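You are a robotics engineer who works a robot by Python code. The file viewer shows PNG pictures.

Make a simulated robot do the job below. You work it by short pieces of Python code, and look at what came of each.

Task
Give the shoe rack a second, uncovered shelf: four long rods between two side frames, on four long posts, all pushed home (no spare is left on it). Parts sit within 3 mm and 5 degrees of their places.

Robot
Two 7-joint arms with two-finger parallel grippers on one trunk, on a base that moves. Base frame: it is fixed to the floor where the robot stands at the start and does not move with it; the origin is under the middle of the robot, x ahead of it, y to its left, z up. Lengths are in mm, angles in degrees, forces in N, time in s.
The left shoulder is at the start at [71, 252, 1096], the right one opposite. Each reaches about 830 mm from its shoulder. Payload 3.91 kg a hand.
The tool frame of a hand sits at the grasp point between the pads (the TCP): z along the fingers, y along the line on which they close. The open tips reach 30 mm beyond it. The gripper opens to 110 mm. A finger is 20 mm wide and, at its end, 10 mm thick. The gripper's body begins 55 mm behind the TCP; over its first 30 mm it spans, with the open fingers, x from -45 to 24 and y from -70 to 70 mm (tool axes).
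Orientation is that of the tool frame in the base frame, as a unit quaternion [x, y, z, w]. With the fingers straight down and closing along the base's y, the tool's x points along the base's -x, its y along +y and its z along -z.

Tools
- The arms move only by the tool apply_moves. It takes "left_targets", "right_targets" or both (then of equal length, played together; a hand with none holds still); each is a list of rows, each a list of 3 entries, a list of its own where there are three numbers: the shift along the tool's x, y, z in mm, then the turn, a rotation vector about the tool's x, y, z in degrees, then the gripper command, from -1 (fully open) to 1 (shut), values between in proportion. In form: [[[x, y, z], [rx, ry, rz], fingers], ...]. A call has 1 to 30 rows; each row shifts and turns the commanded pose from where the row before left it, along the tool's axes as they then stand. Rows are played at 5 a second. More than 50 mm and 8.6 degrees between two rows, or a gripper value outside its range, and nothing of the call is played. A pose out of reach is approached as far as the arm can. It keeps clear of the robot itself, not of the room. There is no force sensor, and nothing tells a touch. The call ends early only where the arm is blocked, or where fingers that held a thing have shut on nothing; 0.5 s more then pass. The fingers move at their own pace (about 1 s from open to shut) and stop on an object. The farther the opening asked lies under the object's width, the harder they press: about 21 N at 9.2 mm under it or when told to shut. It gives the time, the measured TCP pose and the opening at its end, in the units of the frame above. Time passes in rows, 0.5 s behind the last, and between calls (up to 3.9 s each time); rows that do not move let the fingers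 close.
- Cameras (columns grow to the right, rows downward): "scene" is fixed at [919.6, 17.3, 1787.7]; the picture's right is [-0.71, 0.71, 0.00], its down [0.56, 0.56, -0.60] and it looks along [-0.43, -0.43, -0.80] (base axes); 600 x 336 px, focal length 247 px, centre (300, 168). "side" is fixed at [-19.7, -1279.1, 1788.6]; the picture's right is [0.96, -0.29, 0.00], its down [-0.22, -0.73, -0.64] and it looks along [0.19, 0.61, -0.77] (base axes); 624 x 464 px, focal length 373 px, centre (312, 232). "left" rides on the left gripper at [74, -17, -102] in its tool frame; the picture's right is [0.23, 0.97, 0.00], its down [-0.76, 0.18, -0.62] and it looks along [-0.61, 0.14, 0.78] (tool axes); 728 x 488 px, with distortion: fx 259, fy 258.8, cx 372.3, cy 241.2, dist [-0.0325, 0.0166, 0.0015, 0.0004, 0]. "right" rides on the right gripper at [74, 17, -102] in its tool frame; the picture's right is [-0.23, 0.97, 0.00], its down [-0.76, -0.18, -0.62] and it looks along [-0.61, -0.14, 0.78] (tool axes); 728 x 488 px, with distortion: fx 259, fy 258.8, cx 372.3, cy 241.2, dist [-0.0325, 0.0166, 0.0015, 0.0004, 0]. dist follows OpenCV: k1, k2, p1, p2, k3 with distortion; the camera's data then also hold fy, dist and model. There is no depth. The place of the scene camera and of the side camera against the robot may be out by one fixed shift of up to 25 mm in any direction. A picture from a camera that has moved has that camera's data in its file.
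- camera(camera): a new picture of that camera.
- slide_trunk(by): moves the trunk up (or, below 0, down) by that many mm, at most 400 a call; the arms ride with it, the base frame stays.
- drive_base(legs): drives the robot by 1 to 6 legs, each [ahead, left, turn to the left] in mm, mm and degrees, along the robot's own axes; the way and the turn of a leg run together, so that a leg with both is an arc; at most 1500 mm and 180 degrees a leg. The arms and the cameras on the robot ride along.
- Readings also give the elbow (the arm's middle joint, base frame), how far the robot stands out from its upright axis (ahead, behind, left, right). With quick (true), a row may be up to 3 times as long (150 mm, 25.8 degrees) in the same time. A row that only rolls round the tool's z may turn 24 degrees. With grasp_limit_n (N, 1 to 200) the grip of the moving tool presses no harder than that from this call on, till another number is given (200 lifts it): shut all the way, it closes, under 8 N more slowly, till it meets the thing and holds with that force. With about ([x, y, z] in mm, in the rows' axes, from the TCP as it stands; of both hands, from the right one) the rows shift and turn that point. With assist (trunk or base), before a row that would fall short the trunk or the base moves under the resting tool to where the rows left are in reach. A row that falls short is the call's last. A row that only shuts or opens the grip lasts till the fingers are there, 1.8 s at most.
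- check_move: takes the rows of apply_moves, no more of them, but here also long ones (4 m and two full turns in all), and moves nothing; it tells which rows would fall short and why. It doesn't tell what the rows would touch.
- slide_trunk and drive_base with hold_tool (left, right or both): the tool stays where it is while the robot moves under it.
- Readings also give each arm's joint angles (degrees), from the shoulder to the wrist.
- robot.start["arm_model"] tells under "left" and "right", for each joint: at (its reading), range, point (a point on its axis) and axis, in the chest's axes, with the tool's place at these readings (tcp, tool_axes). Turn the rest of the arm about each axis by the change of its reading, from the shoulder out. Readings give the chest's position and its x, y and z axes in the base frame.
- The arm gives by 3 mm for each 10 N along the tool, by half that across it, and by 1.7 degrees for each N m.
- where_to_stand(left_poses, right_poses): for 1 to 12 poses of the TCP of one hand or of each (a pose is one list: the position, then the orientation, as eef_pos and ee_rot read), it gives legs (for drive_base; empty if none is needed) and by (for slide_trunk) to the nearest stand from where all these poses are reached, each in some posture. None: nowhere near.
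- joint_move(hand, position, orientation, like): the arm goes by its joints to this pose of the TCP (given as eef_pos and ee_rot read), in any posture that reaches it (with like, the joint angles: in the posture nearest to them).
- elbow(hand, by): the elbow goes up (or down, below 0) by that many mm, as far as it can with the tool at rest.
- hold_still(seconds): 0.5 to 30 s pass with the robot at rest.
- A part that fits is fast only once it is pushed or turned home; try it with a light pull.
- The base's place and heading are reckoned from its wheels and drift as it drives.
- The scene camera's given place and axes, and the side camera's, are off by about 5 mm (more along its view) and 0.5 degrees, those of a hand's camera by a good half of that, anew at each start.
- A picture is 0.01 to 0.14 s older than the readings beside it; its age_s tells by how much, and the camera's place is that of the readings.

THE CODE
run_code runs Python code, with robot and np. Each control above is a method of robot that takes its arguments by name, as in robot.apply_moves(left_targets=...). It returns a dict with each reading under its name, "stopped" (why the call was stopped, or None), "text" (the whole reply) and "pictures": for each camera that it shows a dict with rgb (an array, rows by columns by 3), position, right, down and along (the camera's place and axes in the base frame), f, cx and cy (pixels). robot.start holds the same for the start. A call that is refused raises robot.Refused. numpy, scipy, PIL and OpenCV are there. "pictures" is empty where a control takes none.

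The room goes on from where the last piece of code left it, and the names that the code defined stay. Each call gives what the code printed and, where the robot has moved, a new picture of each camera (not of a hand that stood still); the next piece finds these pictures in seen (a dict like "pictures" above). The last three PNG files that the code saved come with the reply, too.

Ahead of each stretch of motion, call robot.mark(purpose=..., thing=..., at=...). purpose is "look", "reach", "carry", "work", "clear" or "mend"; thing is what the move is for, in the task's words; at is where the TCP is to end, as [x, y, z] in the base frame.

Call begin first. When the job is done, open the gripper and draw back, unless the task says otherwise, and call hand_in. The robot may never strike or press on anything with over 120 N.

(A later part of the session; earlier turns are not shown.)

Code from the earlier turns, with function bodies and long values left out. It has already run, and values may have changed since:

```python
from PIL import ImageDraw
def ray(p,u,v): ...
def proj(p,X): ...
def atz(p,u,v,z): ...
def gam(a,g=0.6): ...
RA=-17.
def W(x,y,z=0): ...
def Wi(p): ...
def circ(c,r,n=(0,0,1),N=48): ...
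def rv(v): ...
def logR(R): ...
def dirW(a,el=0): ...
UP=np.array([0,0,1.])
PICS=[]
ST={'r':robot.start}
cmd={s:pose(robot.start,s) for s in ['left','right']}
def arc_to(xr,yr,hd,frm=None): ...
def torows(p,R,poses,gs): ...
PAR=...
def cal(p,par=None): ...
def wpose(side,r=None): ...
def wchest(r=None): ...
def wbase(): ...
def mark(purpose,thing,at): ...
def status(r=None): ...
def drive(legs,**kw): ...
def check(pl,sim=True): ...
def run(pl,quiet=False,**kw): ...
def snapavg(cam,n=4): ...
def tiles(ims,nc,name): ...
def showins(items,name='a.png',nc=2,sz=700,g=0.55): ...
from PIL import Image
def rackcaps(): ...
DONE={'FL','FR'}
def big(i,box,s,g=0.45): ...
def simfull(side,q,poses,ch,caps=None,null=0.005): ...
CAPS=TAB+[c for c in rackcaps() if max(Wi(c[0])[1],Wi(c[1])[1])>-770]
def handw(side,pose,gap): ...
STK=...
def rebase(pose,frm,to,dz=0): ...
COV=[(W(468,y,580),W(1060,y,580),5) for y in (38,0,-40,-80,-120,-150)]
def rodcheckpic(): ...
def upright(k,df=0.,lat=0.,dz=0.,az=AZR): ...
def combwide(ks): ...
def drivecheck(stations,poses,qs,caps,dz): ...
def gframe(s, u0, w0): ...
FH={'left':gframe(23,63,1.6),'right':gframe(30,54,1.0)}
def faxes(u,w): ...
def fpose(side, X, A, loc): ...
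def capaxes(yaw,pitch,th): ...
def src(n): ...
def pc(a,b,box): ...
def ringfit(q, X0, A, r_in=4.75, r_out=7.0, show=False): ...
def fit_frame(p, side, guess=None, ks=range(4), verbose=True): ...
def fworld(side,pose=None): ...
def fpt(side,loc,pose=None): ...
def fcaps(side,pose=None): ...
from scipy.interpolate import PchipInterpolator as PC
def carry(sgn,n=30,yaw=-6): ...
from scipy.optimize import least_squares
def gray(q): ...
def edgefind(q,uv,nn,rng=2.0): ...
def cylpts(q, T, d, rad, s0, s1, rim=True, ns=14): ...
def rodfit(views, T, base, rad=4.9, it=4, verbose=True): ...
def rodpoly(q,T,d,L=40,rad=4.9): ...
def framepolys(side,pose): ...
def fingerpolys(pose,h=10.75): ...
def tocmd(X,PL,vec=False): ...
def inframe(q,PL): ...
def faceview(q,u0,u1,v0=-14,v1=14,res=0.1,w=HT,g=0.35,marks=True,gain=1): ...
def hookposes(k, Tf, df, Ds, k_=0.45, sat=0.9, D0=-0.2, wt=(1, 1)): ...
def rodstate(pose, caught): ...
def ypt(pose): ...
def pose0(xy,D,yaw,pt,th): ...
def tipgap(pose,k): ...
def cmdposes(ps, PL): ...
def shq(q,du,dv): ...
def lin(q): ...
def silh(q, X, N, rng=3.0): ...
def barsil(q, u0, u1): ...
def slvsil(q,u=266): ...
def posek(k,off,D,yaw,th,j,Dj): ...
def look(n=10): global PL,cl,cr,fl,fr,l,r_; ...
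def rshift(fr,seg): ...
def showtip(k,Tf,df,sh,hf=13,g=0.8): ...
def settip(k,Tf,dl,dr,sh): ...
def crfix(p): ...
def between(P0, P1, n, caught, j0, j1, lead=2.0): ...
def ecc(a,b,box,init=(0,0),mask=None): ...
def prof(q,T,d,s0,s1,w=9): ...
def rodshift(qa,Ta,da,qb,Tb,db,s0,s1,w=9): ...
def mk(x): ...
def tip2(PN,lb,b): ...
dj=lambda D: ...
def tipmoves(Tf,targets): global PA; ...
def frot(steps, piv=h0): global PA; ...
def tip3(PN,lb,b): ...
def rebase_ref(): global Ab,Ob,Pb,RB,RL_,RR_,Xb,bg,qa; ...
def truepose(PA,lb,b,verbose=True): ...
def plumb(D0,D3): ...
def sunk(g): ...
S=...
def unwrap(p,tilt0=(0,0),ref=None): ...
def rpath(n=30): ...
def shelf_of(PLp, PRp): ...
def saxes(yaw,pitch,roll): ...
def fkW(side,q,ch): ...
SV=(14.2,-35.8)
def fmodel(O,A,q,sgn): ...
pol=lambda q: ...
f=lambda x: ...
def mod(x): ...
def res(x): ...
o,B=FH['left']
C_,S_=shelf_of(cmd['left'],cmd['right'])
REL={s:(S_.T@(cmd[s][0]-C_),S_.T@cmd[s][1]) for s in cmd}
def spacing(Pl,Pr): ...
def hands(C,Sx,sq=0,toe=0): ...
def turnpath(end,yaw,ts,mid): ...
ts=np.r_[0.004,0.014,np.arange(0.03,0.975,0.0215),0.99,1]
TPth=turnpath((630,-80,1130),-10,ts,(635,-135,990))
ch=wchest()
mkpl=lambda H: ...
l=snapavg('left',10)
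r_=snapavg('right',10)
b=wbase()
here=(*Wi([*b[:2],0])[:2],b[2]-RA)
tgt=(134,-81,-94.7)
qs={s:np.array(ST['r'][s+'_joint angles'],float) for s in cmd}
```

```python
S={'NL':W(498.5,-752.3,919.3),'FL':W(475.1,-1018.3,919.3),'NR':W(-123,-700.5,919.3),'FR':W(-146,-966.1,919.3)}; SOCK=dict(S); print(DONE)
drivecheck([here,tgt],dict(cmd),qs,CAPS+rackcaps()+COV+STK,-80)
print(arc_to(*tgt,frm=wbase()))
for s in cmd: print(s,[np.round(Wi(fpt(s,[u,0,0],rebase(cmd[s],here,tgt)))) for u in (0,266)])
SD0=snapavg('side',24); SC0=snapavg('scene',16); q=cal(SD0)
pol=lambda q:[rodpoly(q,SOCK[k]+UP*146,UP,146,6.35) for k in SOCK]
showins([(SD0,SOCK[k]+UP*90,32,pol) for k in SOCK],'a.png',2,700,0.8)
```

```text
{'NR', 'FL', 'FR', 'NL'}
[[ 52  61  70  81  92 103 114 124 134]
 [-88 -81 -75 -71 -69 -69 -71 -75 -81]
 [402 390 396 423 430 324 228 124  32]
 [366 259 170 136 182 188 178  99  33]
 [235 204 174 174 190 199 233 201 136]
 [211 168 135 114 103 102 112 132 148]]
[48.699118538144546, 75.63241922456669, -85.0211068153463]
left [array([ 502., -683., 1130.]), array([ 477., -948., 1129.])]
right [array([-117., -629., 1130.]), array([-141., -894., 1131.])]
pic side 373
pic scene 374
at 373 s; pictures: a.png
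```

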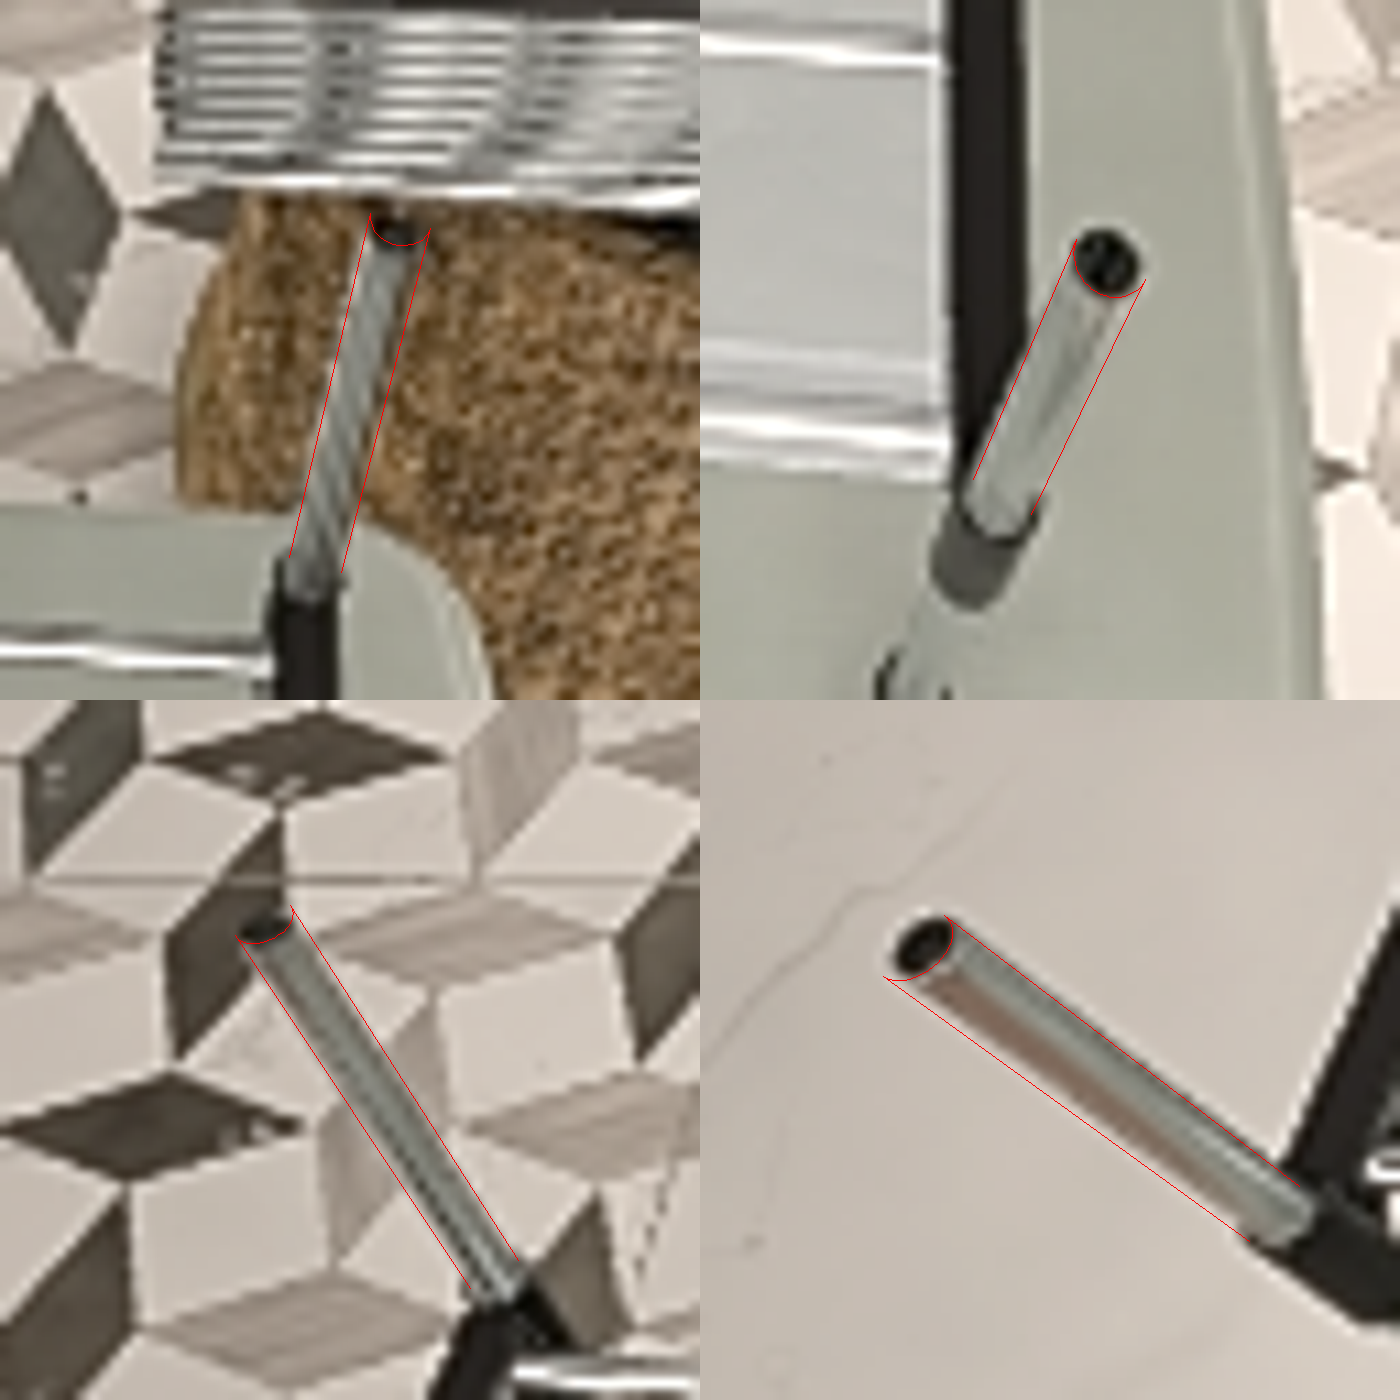

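```python
c_old=dict(cmd); off_old={s:cmd[s][1].T@(wpose(s)[0]-cmd[s][0]) for s in cmd}
mark('carry','shelf of four long rods and two side frames',rebase(cmd['left'],here,tgt)[0])
drive([arc_to(*tgt,frm=wbase())])
b=wbase(); now=(*Wi([*b[:2],0])[:2],b[2]-RA)
for s in cmd: c=rebase(c_old[s],here,now); print(s,'offset before',off_old[s],'now',c[1].T@(wpose(s)[0]-c[0]),logR(c[1].T@wpose(s)[1]))
print('read',spacing(wpose('left'),wpose('right')))
l=snapavg('left',12); r_=snapavg('right',12); sd=snapavg('side',12); sc=snapavg('scene',4)
Image.fromarray(gam(l['rgb'],0.6)).resize((1456,976),Image.BICUBIC).save('a.png')
Image.fromarray(gam(r_['rgb'],0.6)).resize((1456,976),Image.BICUBIC).save('b.png')
big(sd['id'],(20,150,440,440),3.7,0.7).save('c.png')
```

```text
t 407.2 stopped: None | base [134.11 -77.73] -93.1 chest [ 132.66 -149.04 1033.3 ] trunk [-281.0, 233.0]
  left room [ 506.77 -705.98 1131.79] off cmd [0. 0. 0.] [0.0, 0.0, 0.0] gap 21.5 q [ 84  16   5 121  -7 -83  98] elbow [ 461. -446.  836.]
  right room [ -89.78 -665.27 1129.81] off cmd [0. 0. 0.] [0.0, 0.0, 0.0] gap 21.4 q [ 90  -2 -26 116 138  96 -68] elbow [-111. -439.  851.]
[]
left offset before [-1.58 -0.76  0.52] now [-2.62 -1.89  3.19] [-0.23  0.09 -0.01]
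right offset before [-2.83  0.31  1.53] now [-0.56 -0.24  0.97] [ 0.52 -0.15  0.45]
read [626.0, 625.6]
pic left 375
pic right 376
pic side 377
pic scene 378
at 407 s; pictures: scene, right, left, side, a.png, b.png, c.png
```

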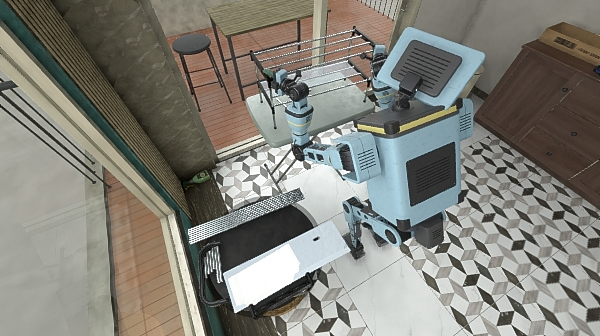

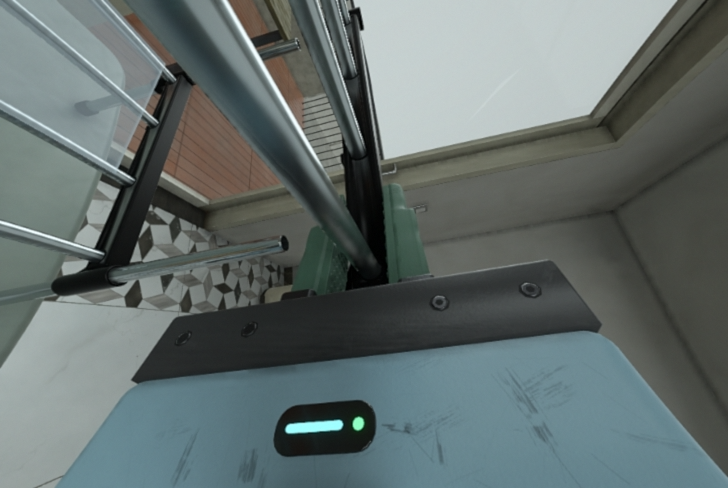

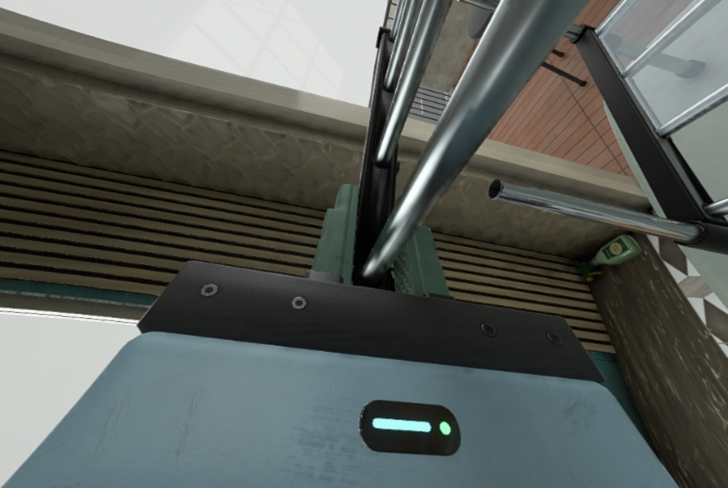

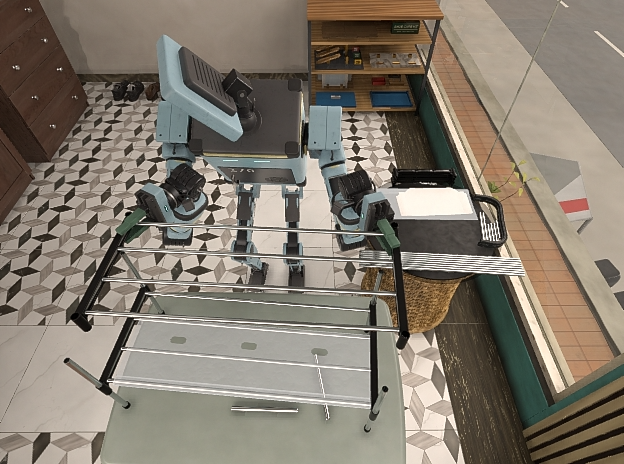

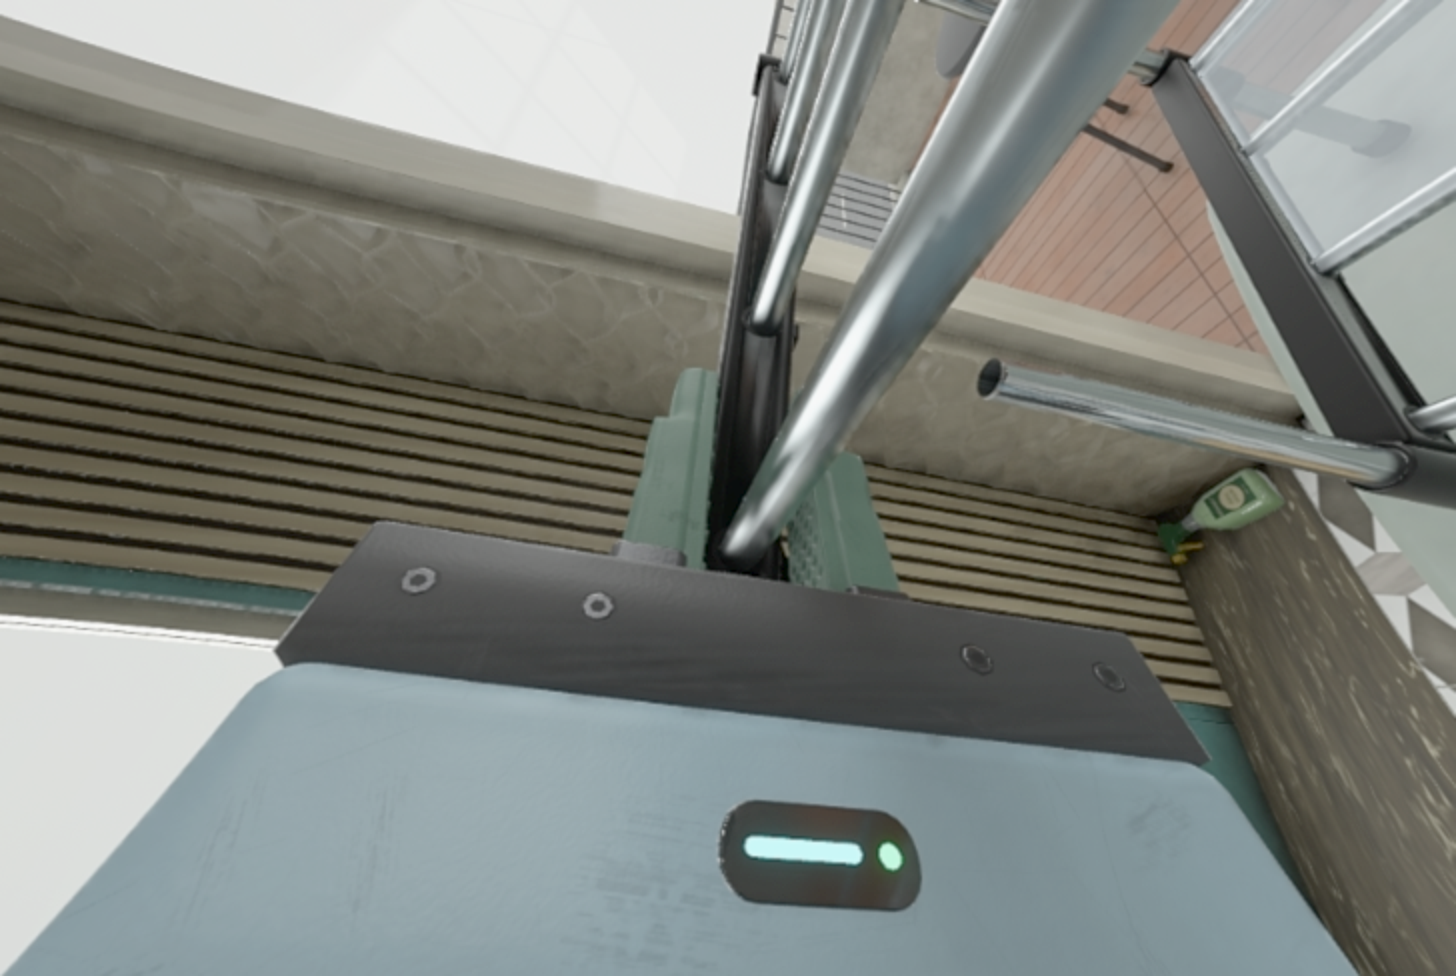

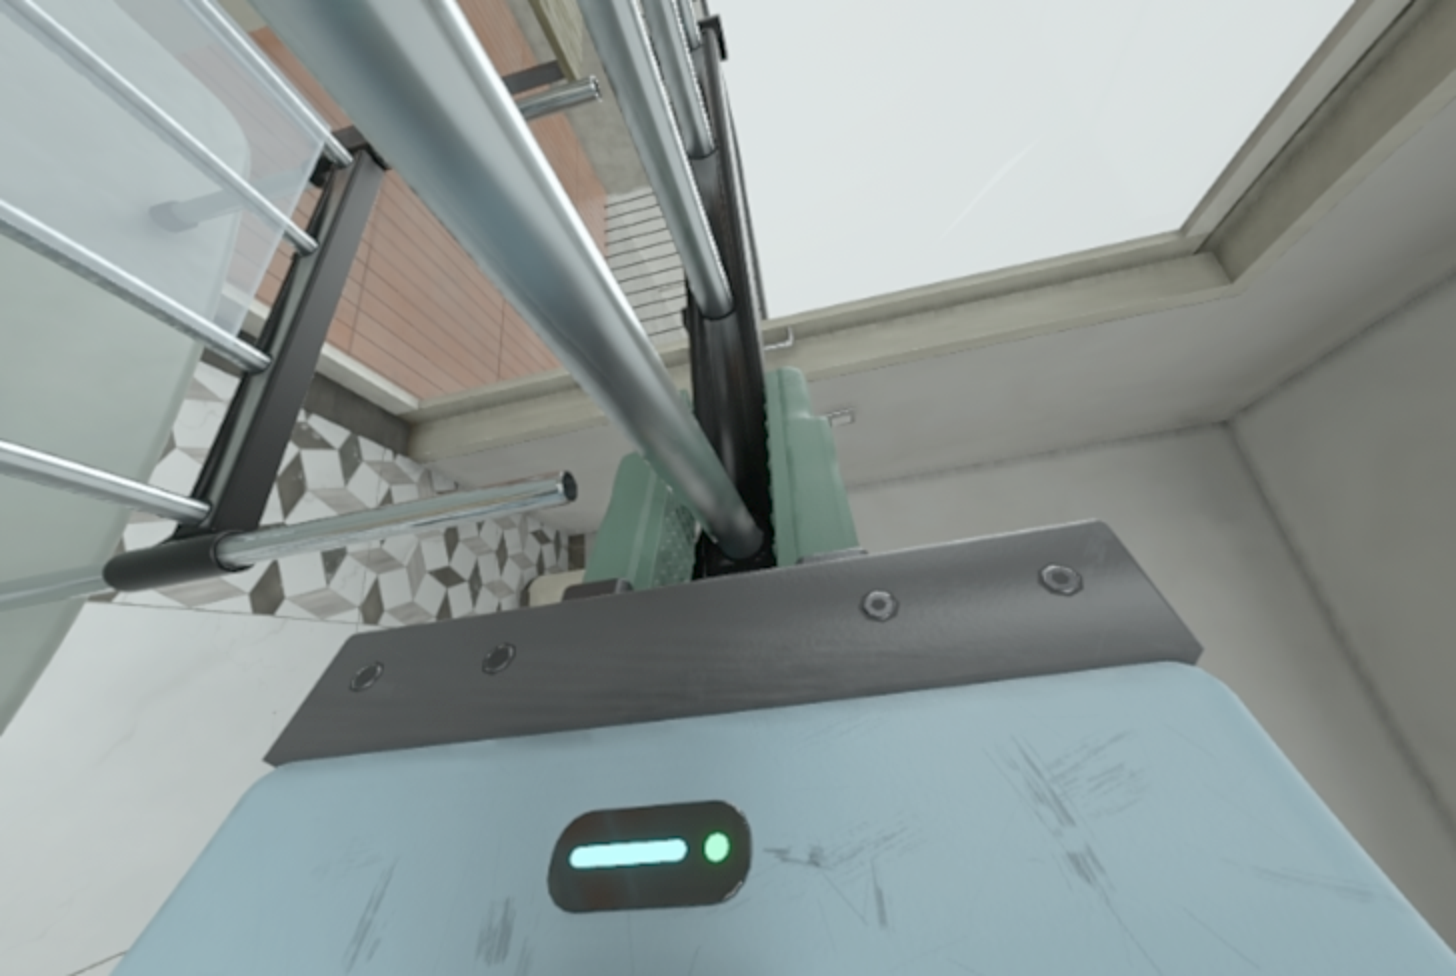

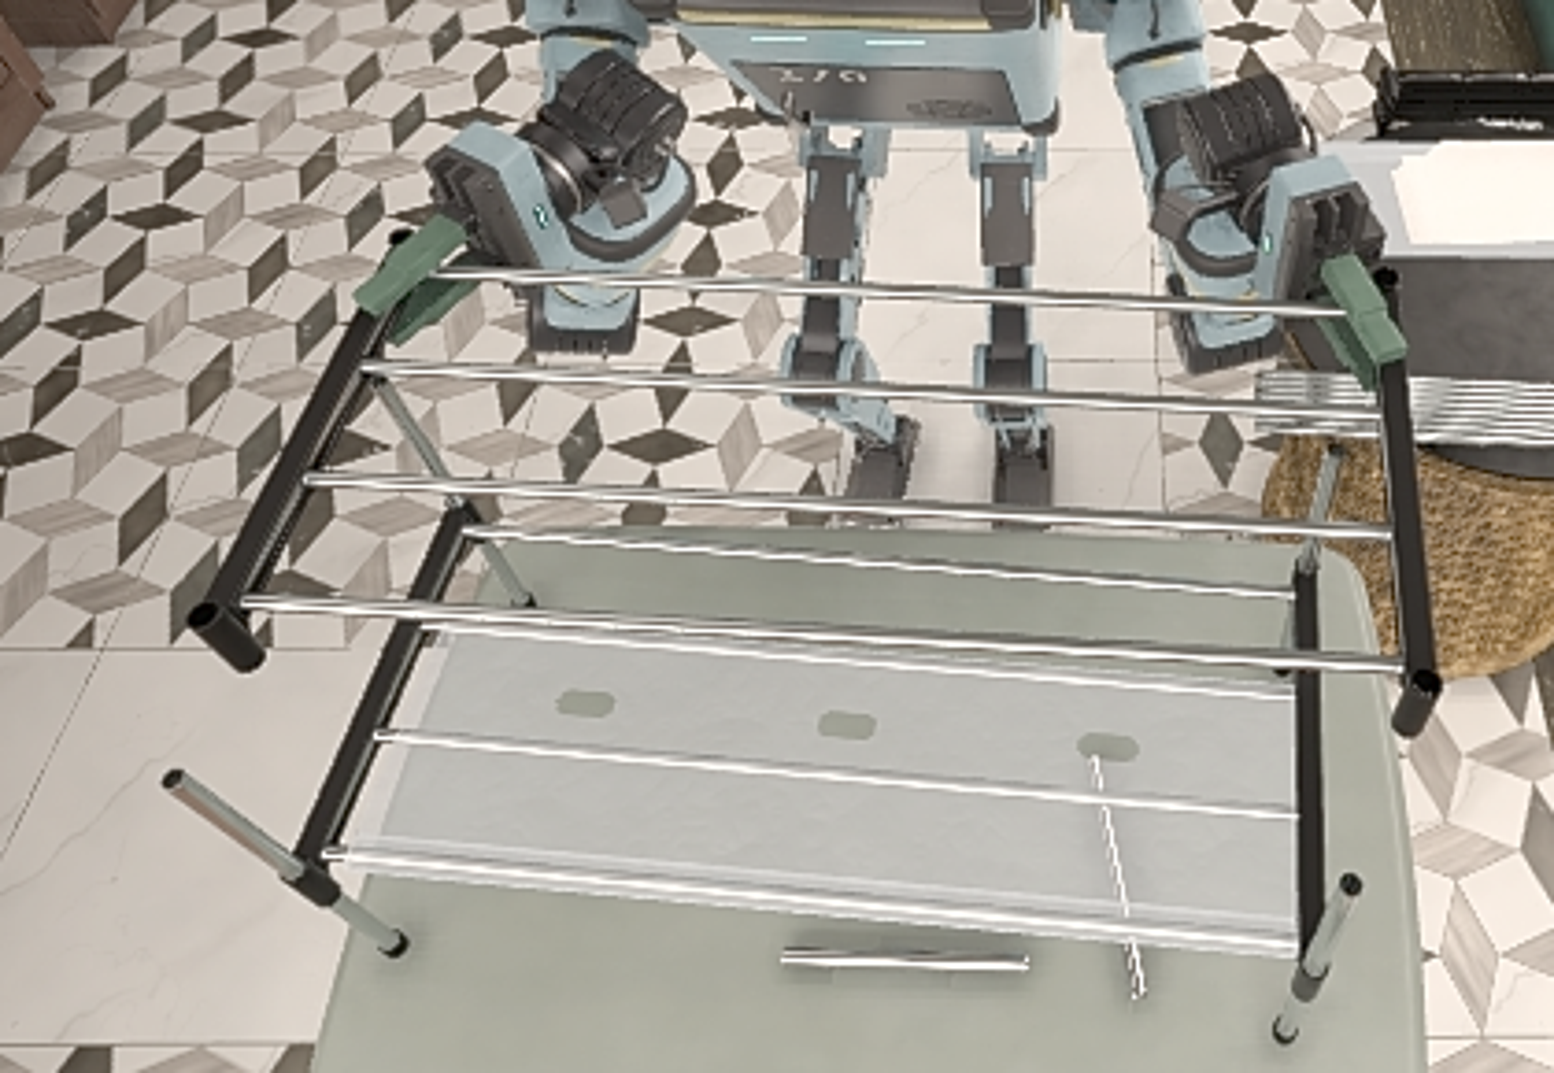

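```python
for s in cmd: cmd[s]=(cmd[s][0]+fworld(s)[1][:,2]*2.4,cmd[s][1])
OBS=[dict(l=l,r=r_,sd=sd,cmd=dict(cmd))]
def zoom(p,c,hf,sz=500,g=0.6):
    box=(int(c[0])-hf,int(c[1])-hf,int(c[0])+hf,int(c[1])+hf); s=sz/(2*hf); im=Image.fromarray(gam(p['rgb'],g)).crop(box).resize((sz,sz),Image.BICUBIC); d=ImageDraw.Draw(im)
    for x in range(box[0],box[2]):
        for y in range(box[1],box[3]):
            if x%5==0 and y%5==0: u,v=(x+.5-box[0])*s,(y+.5-box[1])*s; d.ellipse([u-1,v-1,u+1,v+1],fill='red')
    for x in range(box[0],box[2]):
        if x%5==0: d.text(((x+.5-box[0])*s-8,2),str(x),fill='yellow')
    for y in range(box[1],box[3]):
        if y%5==0: d.text((2,(y+.5-box[1])*s-5),str(y),fill='yellow')
    return im
tiles([zoom(r_,(283,243),13),zoom(r_,(112,275),16),zoom(r_,(296,44),11),zoom(r_,(183,77),16),zoom(l,(497,189),14),zoom(l,(697,234),17),zoom(l,(580,33),16),zoom(sd,(81,322),16),zoom(sd,(403,340),14)],3,'a.png')
```

```text
at 407 s; pictures: a.png
```

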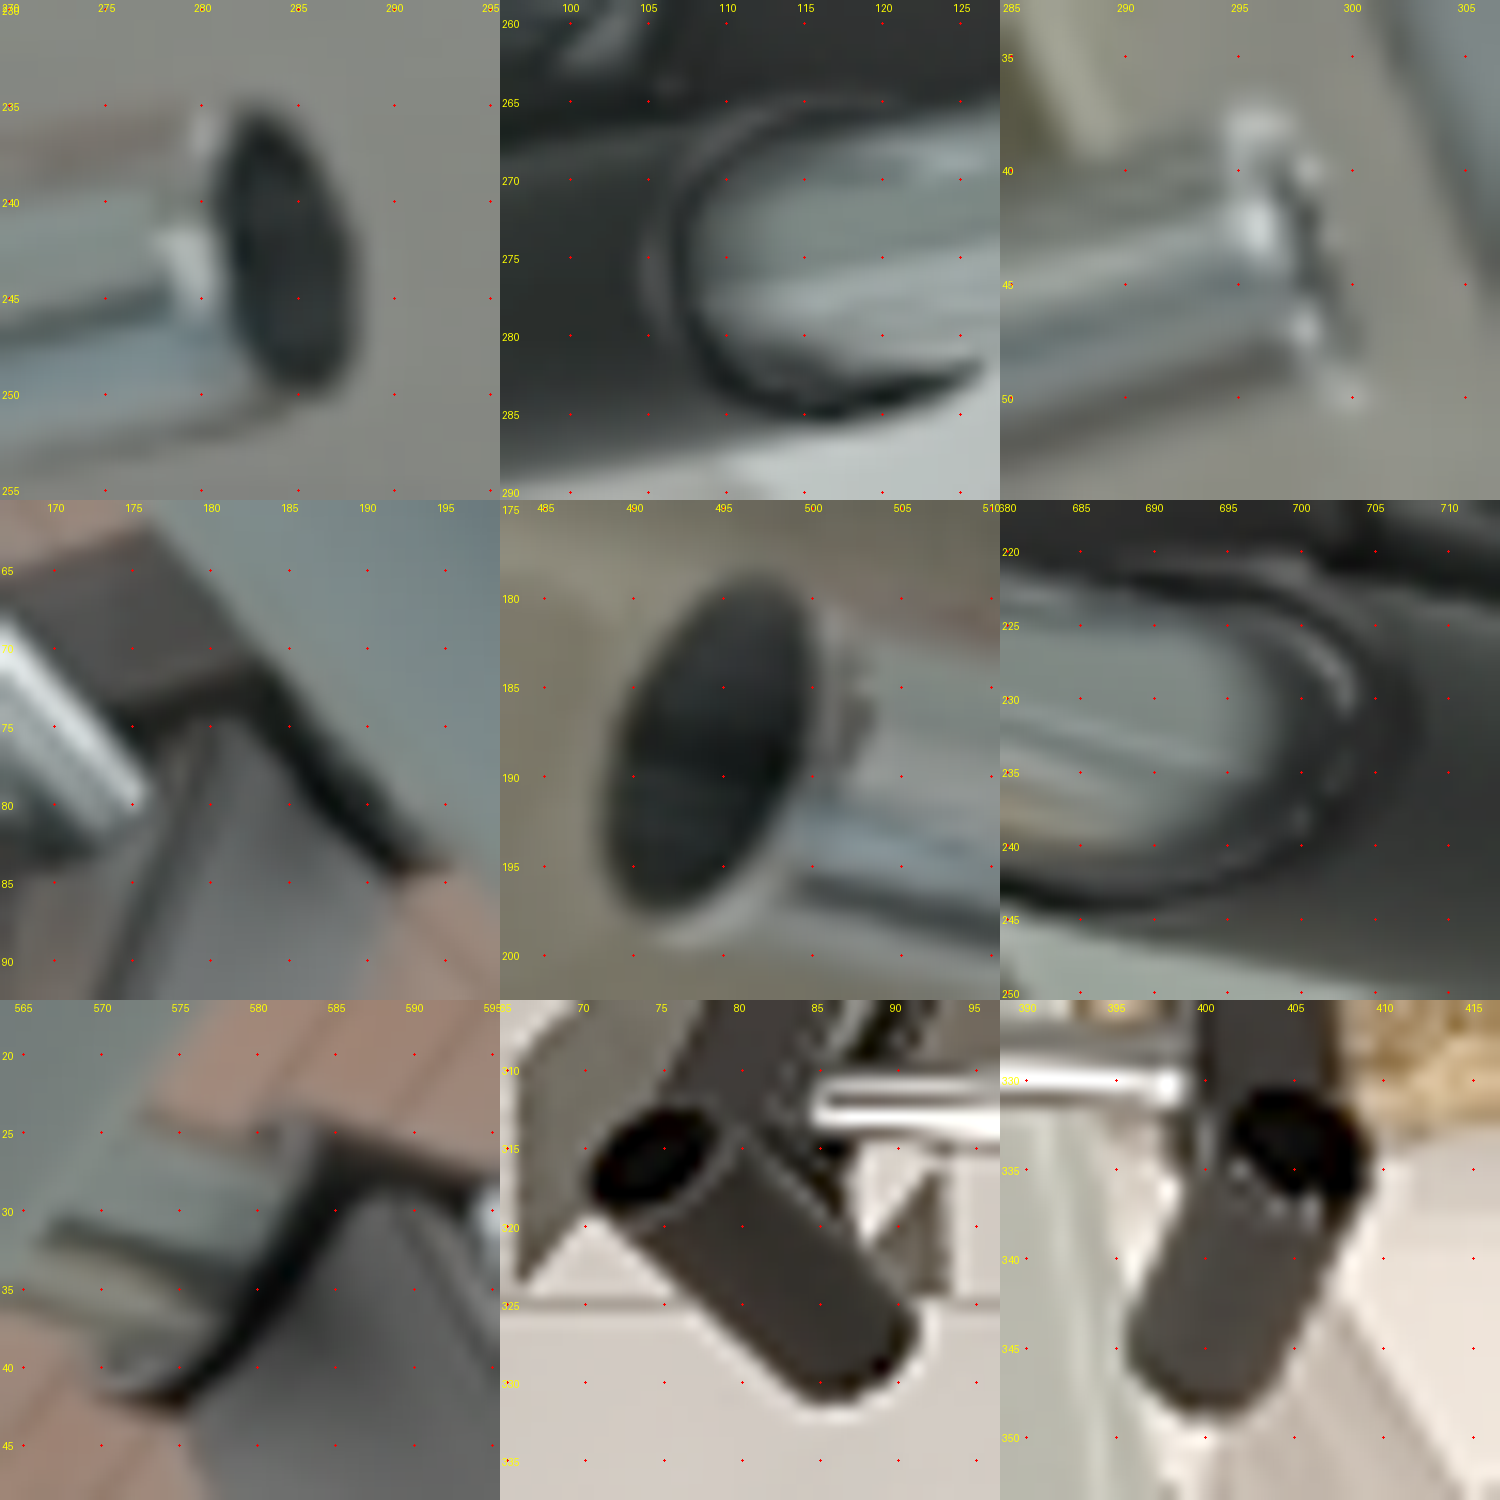

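```python
import inspect
print(RA, FH, SOCK, S if not isinstance(S,np.ndarray) else S.shape)
tiles([Image.fromarray(gam(l['rgb'],0.7)),Image.fromarray(gam(r_['rgb'],0.7))],1,'a.png')
Image.fromarray(gam(sd['rgb'],0.7)).resize((1248,928),Image.BICUBIC).save('b.png')
Image.fromarray(gam(PICS[378]['rgb'],0.7)).resize((1200,672),Image.BICUBIC).save('c.png')
```

```text
-17.0 {'left': (array([-26.21,  -0.05, -27.66]), array([[ 0.39,  0.  ,  0.92],
       [ 0.  , -1.  , -0.  ],
       [ 0.92,  0.  , -0.39]])), 'right': (array([-27.49,   0.  , -21.54]), array([[ 0.46,  0.  ,  0.89],
       [ 0.  , -1.  ,  0.  ],
       [ 0.89,  0.  , -0.46]]))} {'NL': array([ 256.77, -865.18,  919.3 ]), 'FL': array([  156.62, -1112.71,   919.3 ]), 'NR': array([-322.43, -633.93,  919.3 ]), 'FR': array([-422.08, -881.2 ,  919.3 ])} {'NL': array([ 256.77, -865.18,  919.3 ]), 'FL': array([  156.62, -1112.71,   919.3 ]), 'NR': array([-322.43, -633.93,  919.3 ]), 'FR': array([-422.08, -881.2 ,  919.3 ])}
at 407 s; pictures: a.png, b.png, c.png
```

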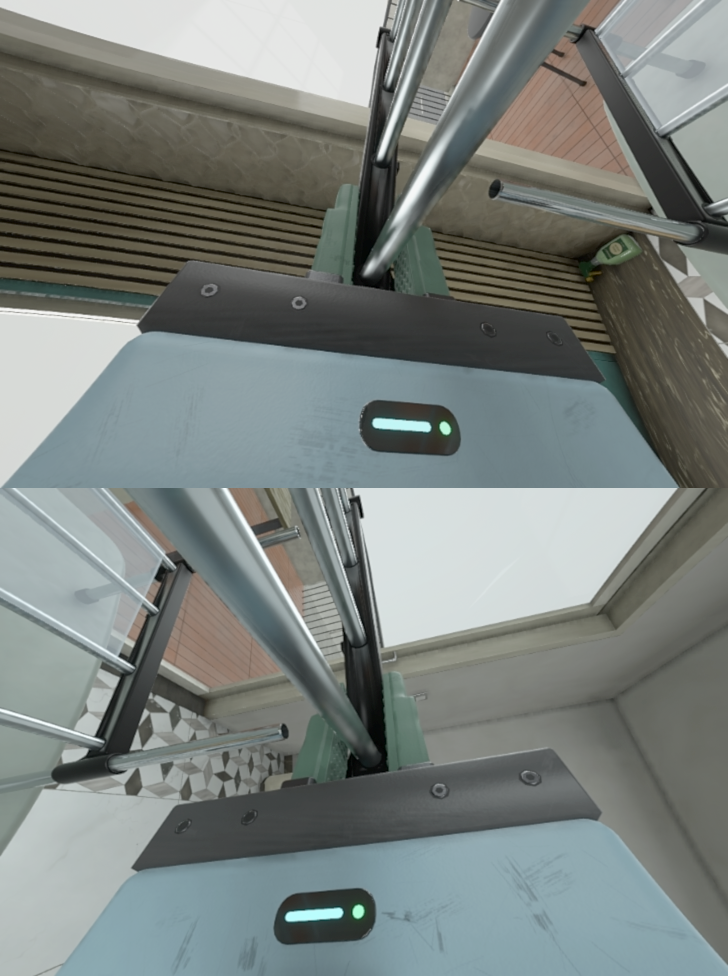

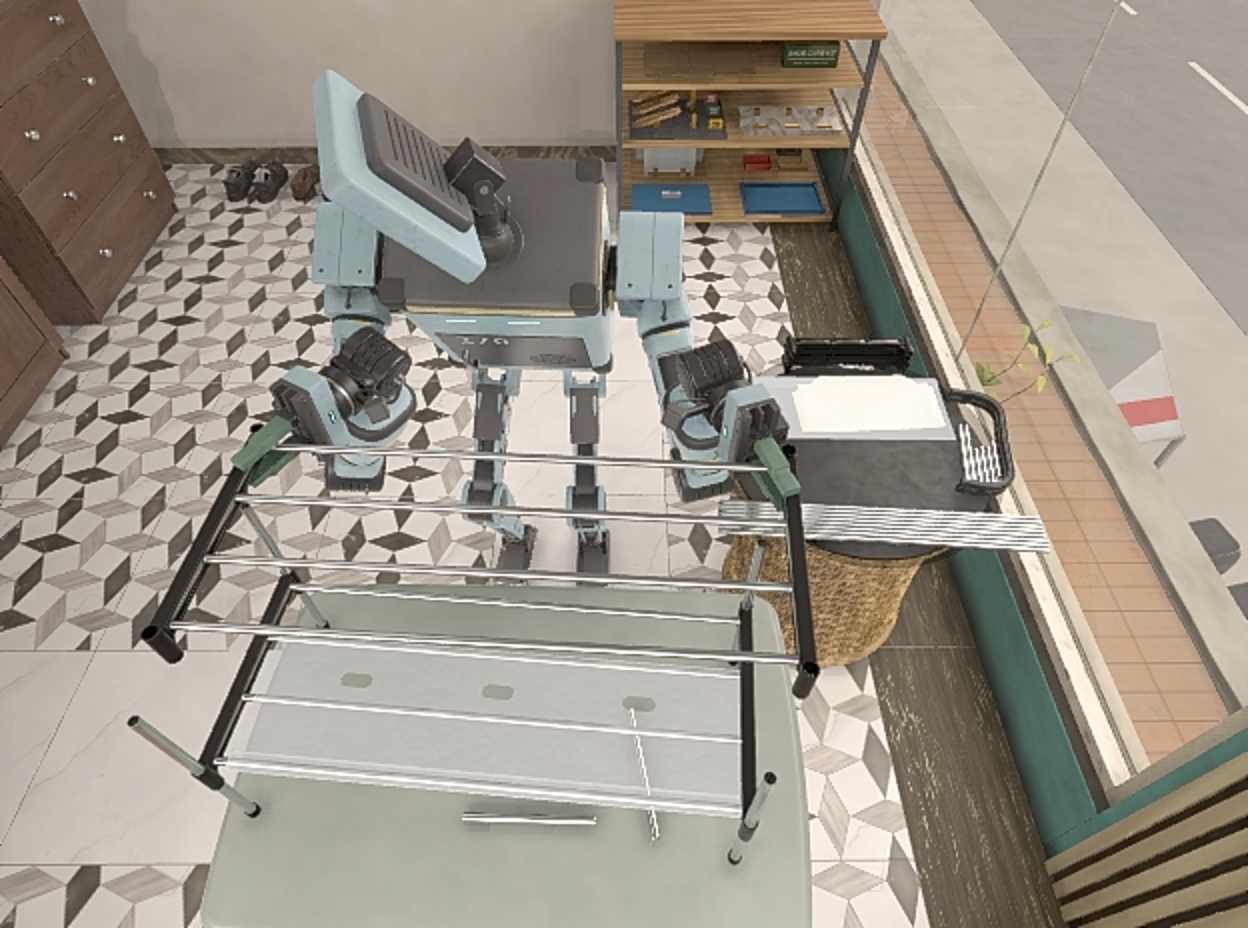

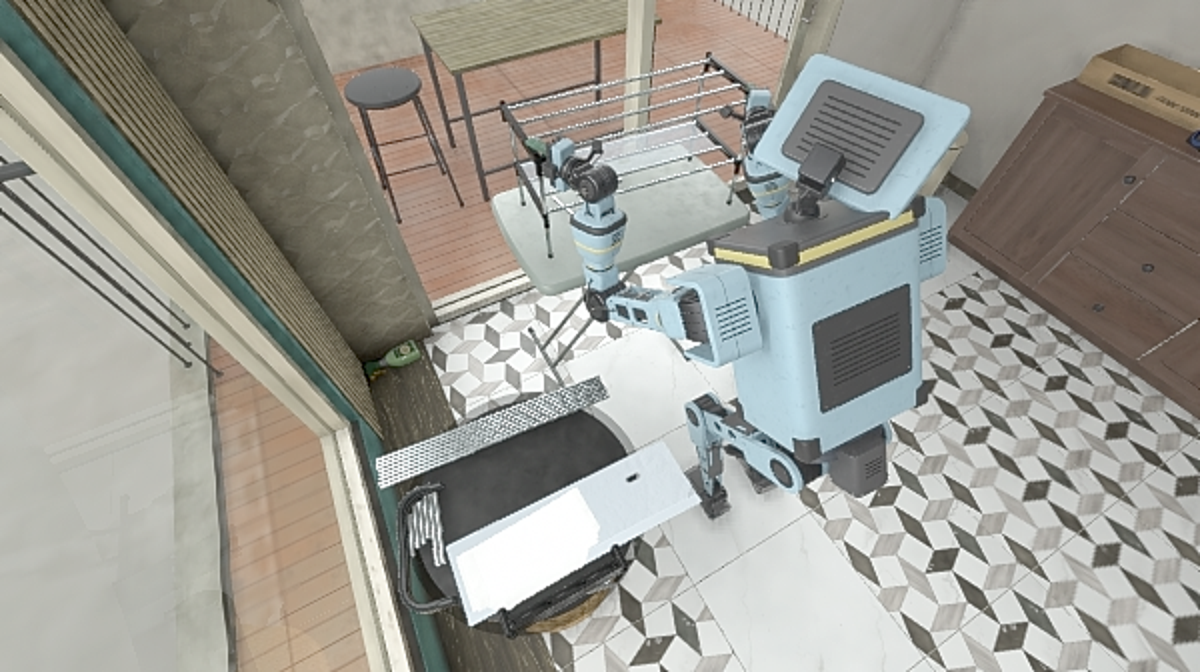

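```python
print(SV, {k:v for k,v in PAR.items() if not (isinstance(k,tuple) and k[0]=='pic')})
status()
```

```text
(14.2, -35.8) {'he_left': array([ 2.58, -2.13, -1.04, -0.12, -0.16,  0.17]), 'he_right': array([ 1.43,  3.84, -0.34, -0.01, -0.03, -0.22]), 'scene': array([-14.08,  -4.46,   7.6 ,   0.03,  -0.61,   0.11]), 'side': array([-17.12,  -9.19,  -2.23,   0.13,   0.14,  -0.06]), 'tipz': array([0.17]), 'floor': array([0.07]), ('st', 0): array([0., 0., 0.]), ('st', 1): array([ 9.92,  1.29, -0.75]), ('st', 2): array([-5.15,  2.86, -1.33]), ('st', 3): array([ 4.71, -1.15, -1.33]), ('st', 4): array([22.53, -2.31, -1.88]), ('st', 5): array([ 5.52, 22.85, -2.88]), ('st', 6): array([ 4.92, 18.75, -2.88])}
t 407.2 stopped: None | base [134.11 -77.73] -93.1 chest [ 132.66 -149.04 1033.3 ] trunk [-281.0, 233.0]
  left room [ 506.77 -705.98 1131.79] off cmd [ 2.39 -0.16 -0.03] [0.0, 0.0, 0.0] gap 21.5 q [ 84  16   5 121  -7 -83  98] elbow [ 461. -446.  836.]
  right room [ -89.78 -665.27 1129.81] off cmd [-2.4   0.15 -0.01] [0.0, 0.0, 0.0] gap 21.4 q [ 90  -2 -26 116 138  96 -68] elbow [-111. -439.  851.]
at 407 s; pictures: none, as the robot has not moved
```

```python
ql,qr=cal(l),cal(r_)
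for nm,q,uv,z in [('NR top',qr,(284.4,242.7),1065),('FR top',qr,(298.3,43.7),1065),('NL top',ql,(494.2,188.3),1065),('FL sock',ql,(578,33),919.3)]:
    print(nm,Wi(atz(q,*uv,z)),Wi(ray(q,*uv)[1]))
print(Wi(ql['position']),Wi(qr['position']))
tiles([zoom(r_,(280,243),16,480),zoom(r_,(112,276),20,480),zoom(r_,(294,45),12,480),zoom(r_,(172,70),14,480),zoom(l,(499,189),16,480),zoom(l,(700,233),20,480),zoom(l,(578,33),14,480),zoom(r_,(357,18),16,480),zoom(l,(385,38),16,480)],3,'a.png')
```

```text
NR top [-127.73 -687.12 1065.  ] [-0.81 -0.37 -0.45]
FR top [-152.45 -947.47 1065.  ] [-0.46 -0.86 -0.22]
NL top [ 494.85 -745.96 1065.  ] [ 0.55 -0.66 -0.52]
FL sock [  469.21 -1007.83   919.3 ] [ 0.15 -0.84 -0.52]
[ 401.03 -634.16 1153.19] [  27.21 -615.56 1151.08]
at 407 s; pictures: a.png
```

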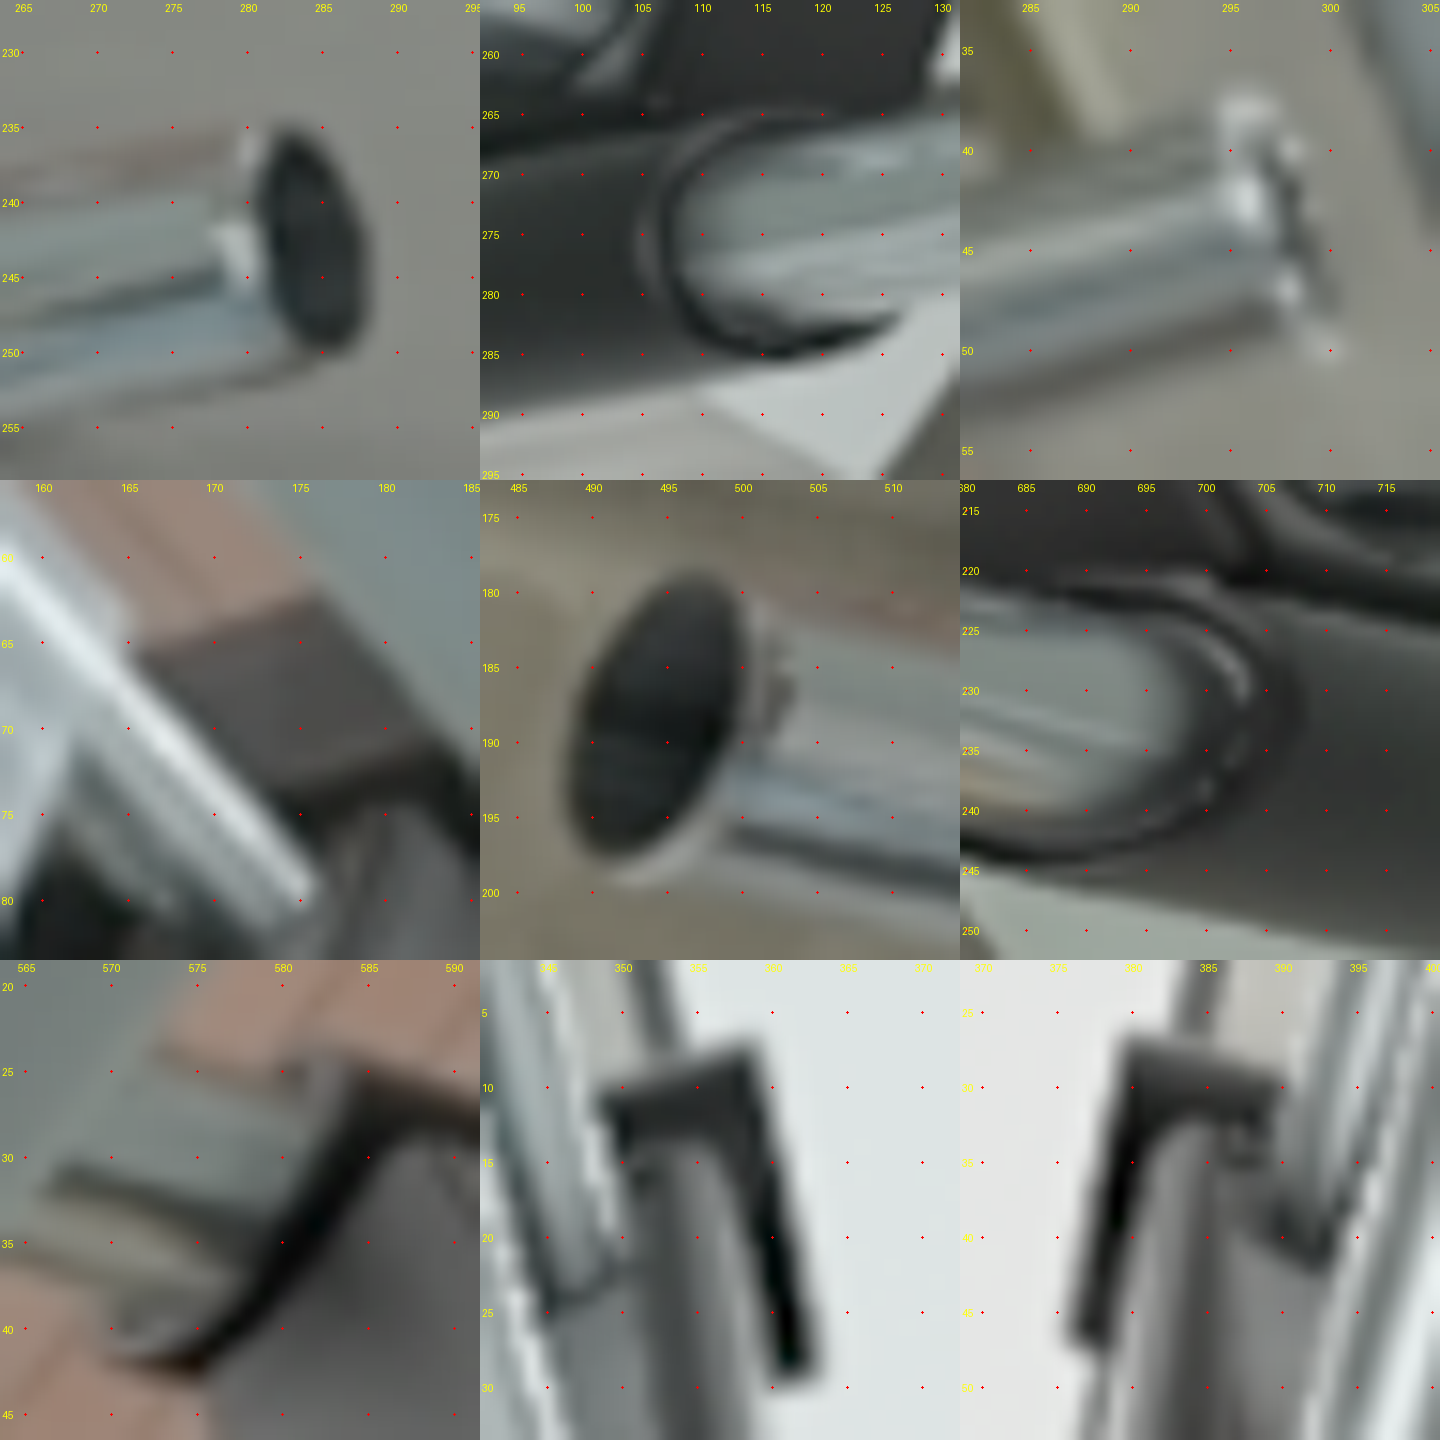

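```python
def discfit(p,uv0,dist,axis=UP,rad=5.4,verbose=True):
    q=cal(p); o,d=ray(q,*uv0); X0=o+d*dist; E=np.linalg.svd(d[None])[2][1:]; x=np.array([0,0,rad,0.])
    def pts(x):
        C=X0+x[:2]@E; uv=proj(q,circ(C,x[2],axis,41))[:-1]; tg=np.roll(uv,-1,0)-np.roll(uv,1,0); nn=np.c_[tg[:,1],-tg[:,0]]; nn/=np.linalg.norm(nn,axis=1)[:,None]
        if nn[0]@(uv[0]-uv.mean(0))<0: nn=-nn
        return uv+x[3]*nn,nn
    for k in range(4):
        uv,nn=pts(x); t,g=edgefind(q,uv,nn,1.5); ob=uv+t[:,None]*nn
        s=least_squares(lambda x:np.r_[((pts(x)[0]-ob)*nn).sum(1)/0.15,x[3]/0.2],x,loss='cauchy',f_scale=2); x=s.x
    c=proj(q,X0+x[:2]@E)[0]
    if verbose: print('disc px',c,'r',round(x[2],2),'bias',round(x[3],2),'rms',round(np.sqrt(np.mean(s.fun**2))*0.15,2))
    return c
cNR=discfit(r_,(284.4,242.7),191); cNL=discfit(l,(494.2,188.3),170)
# first rough stance correction
dNR=np.array([-4.7,13.4]); dNL=np.array([-3.65,6.3]); 
print(np.degrees((dNR[1]-dNL[1])/623))
def rackpts(x):
    # x: centre of the near pair (room), yaw, half spacing
    a=dirW(-90+x[2]); b=np.cross(UP,a); c=W(x[0],x[1],0)
    return {'NL':c+b*x[3]/2,'NR':c-b*x[3]/2,'FL':c+b*(x[3]/2+x[6])+a*266.5,'FR':c+b*(-x[3]/2+x[6])+a*266.5}
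def res(x):
    K=rackpts(x); zt,zs=x[4],x[4]-x[5]; r=[]
    r+=list((proj(qr,K['NR']+UP*zt)[0]-cNR)/0.4); r+=list((proj(ql,K['NL']+UP*(zt+x[7]))[0]-cNL)/0.4)
    r+=list((proj(qr,K['FR']+UP*zt)[0]-(298.3,43.7))/0.6); r+=list((proj(ql,K['FL']+UP*(zs+x[7]))[0]-(577.3,33))/1)
    uv=proj(qr,circ(K['NR']+UP*zs,8.4,UP,200)); r+=[(uv[:,0].min()-104.5)/0.6,((uv[:,1].min()+uv[:,1].max())/2-275.3)/0.6]
    uv=proj(ql,circ(K['NL']+UP*(zs+x[7]),8.4,UP,200)); r+=[(uv[:,0].max()-707)/1.2,((uv[:,1].min()+uv[:,1].max())/2-232.5)/0.6]
    return np.r_[r,(x[3]-623.6)/3,(x[5]-145.5)/0.7,x[6]/2,x[7]/1]
s=least_squares(res,[184,-716,-5,623.6,1065,145.5,0,0]); print(s.x,np.round(s.fun,1),np.sqrt(np.diag(np.linalg.inv(s.jac.T@s.jac))))
K=rackpts(s.x)
for k in K: print(k,Wi(K[k]),Wi(K[k]-SOCK[k]))
for sd_ in cmd:
    P_=wpose(sd_); print(sd_,Wi(fpt(sd_,[0,0,0],P_)),Wi(fpt(sd_,[266.5,0,0],P_)))
qs=cal(sd)
print('side cam: far sleeves',Wi(atz(qs,74.3,315.6,1130+14.2)),Wi(atz(qs,405.2,333.6,1131.8+14.2)))
tiles([zoom(sd,(80,321),14,560),zoom(sd,(403,339),14,560),zoom(sd,(72,365),14,560),zoom(sd,(382,394),14,560)],2,'a.png')
```

```text
disc px [284.43 242.84] r 5.34 bias 0.03 rms 0.11
disc px [494.01 188.44] r 5.69 bias -0.03 rms 0.07
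0.6529695578537472
[ 182.54 -716.92   -5.31  627.29 1063.95  146.     -0.74    1.01] [ 0.2  0.2  0.6 -0.4  0.3 -0.7 -0.3 -0.9 -0.1  0.  -1.   0.9  1.2  0.7 -0.4  1. ] [0.34 0.39 0.05 0.87 0.44 0.53 0.54 0.61]
NL [ 494.84 -745.96    0.  ] [  -3.66    6.34 -919.3 ]
NR [-129.76 -687.88    0.  ] [  -6.76   12.62 -919.3 ]
FL [  469.42 -1011.25     0.  ] [  -5.68    7.05 -919.3 ]
FR [-155.17 -953.17    0.  ] [  -9.17   12.93 -919.3 ]
left [ 522.4  -671.23 1131.94] [ 505.15 -937.17 1129.77]
right [-102.43 -632.71 1129.74] [-119.23 -898.68 1129.76]
side cam: far sleeves [-111.68 -911.23 1144.2 ] [ 508.5  -947.31 1146.  ]
at 407 s; pictures: a.png
```

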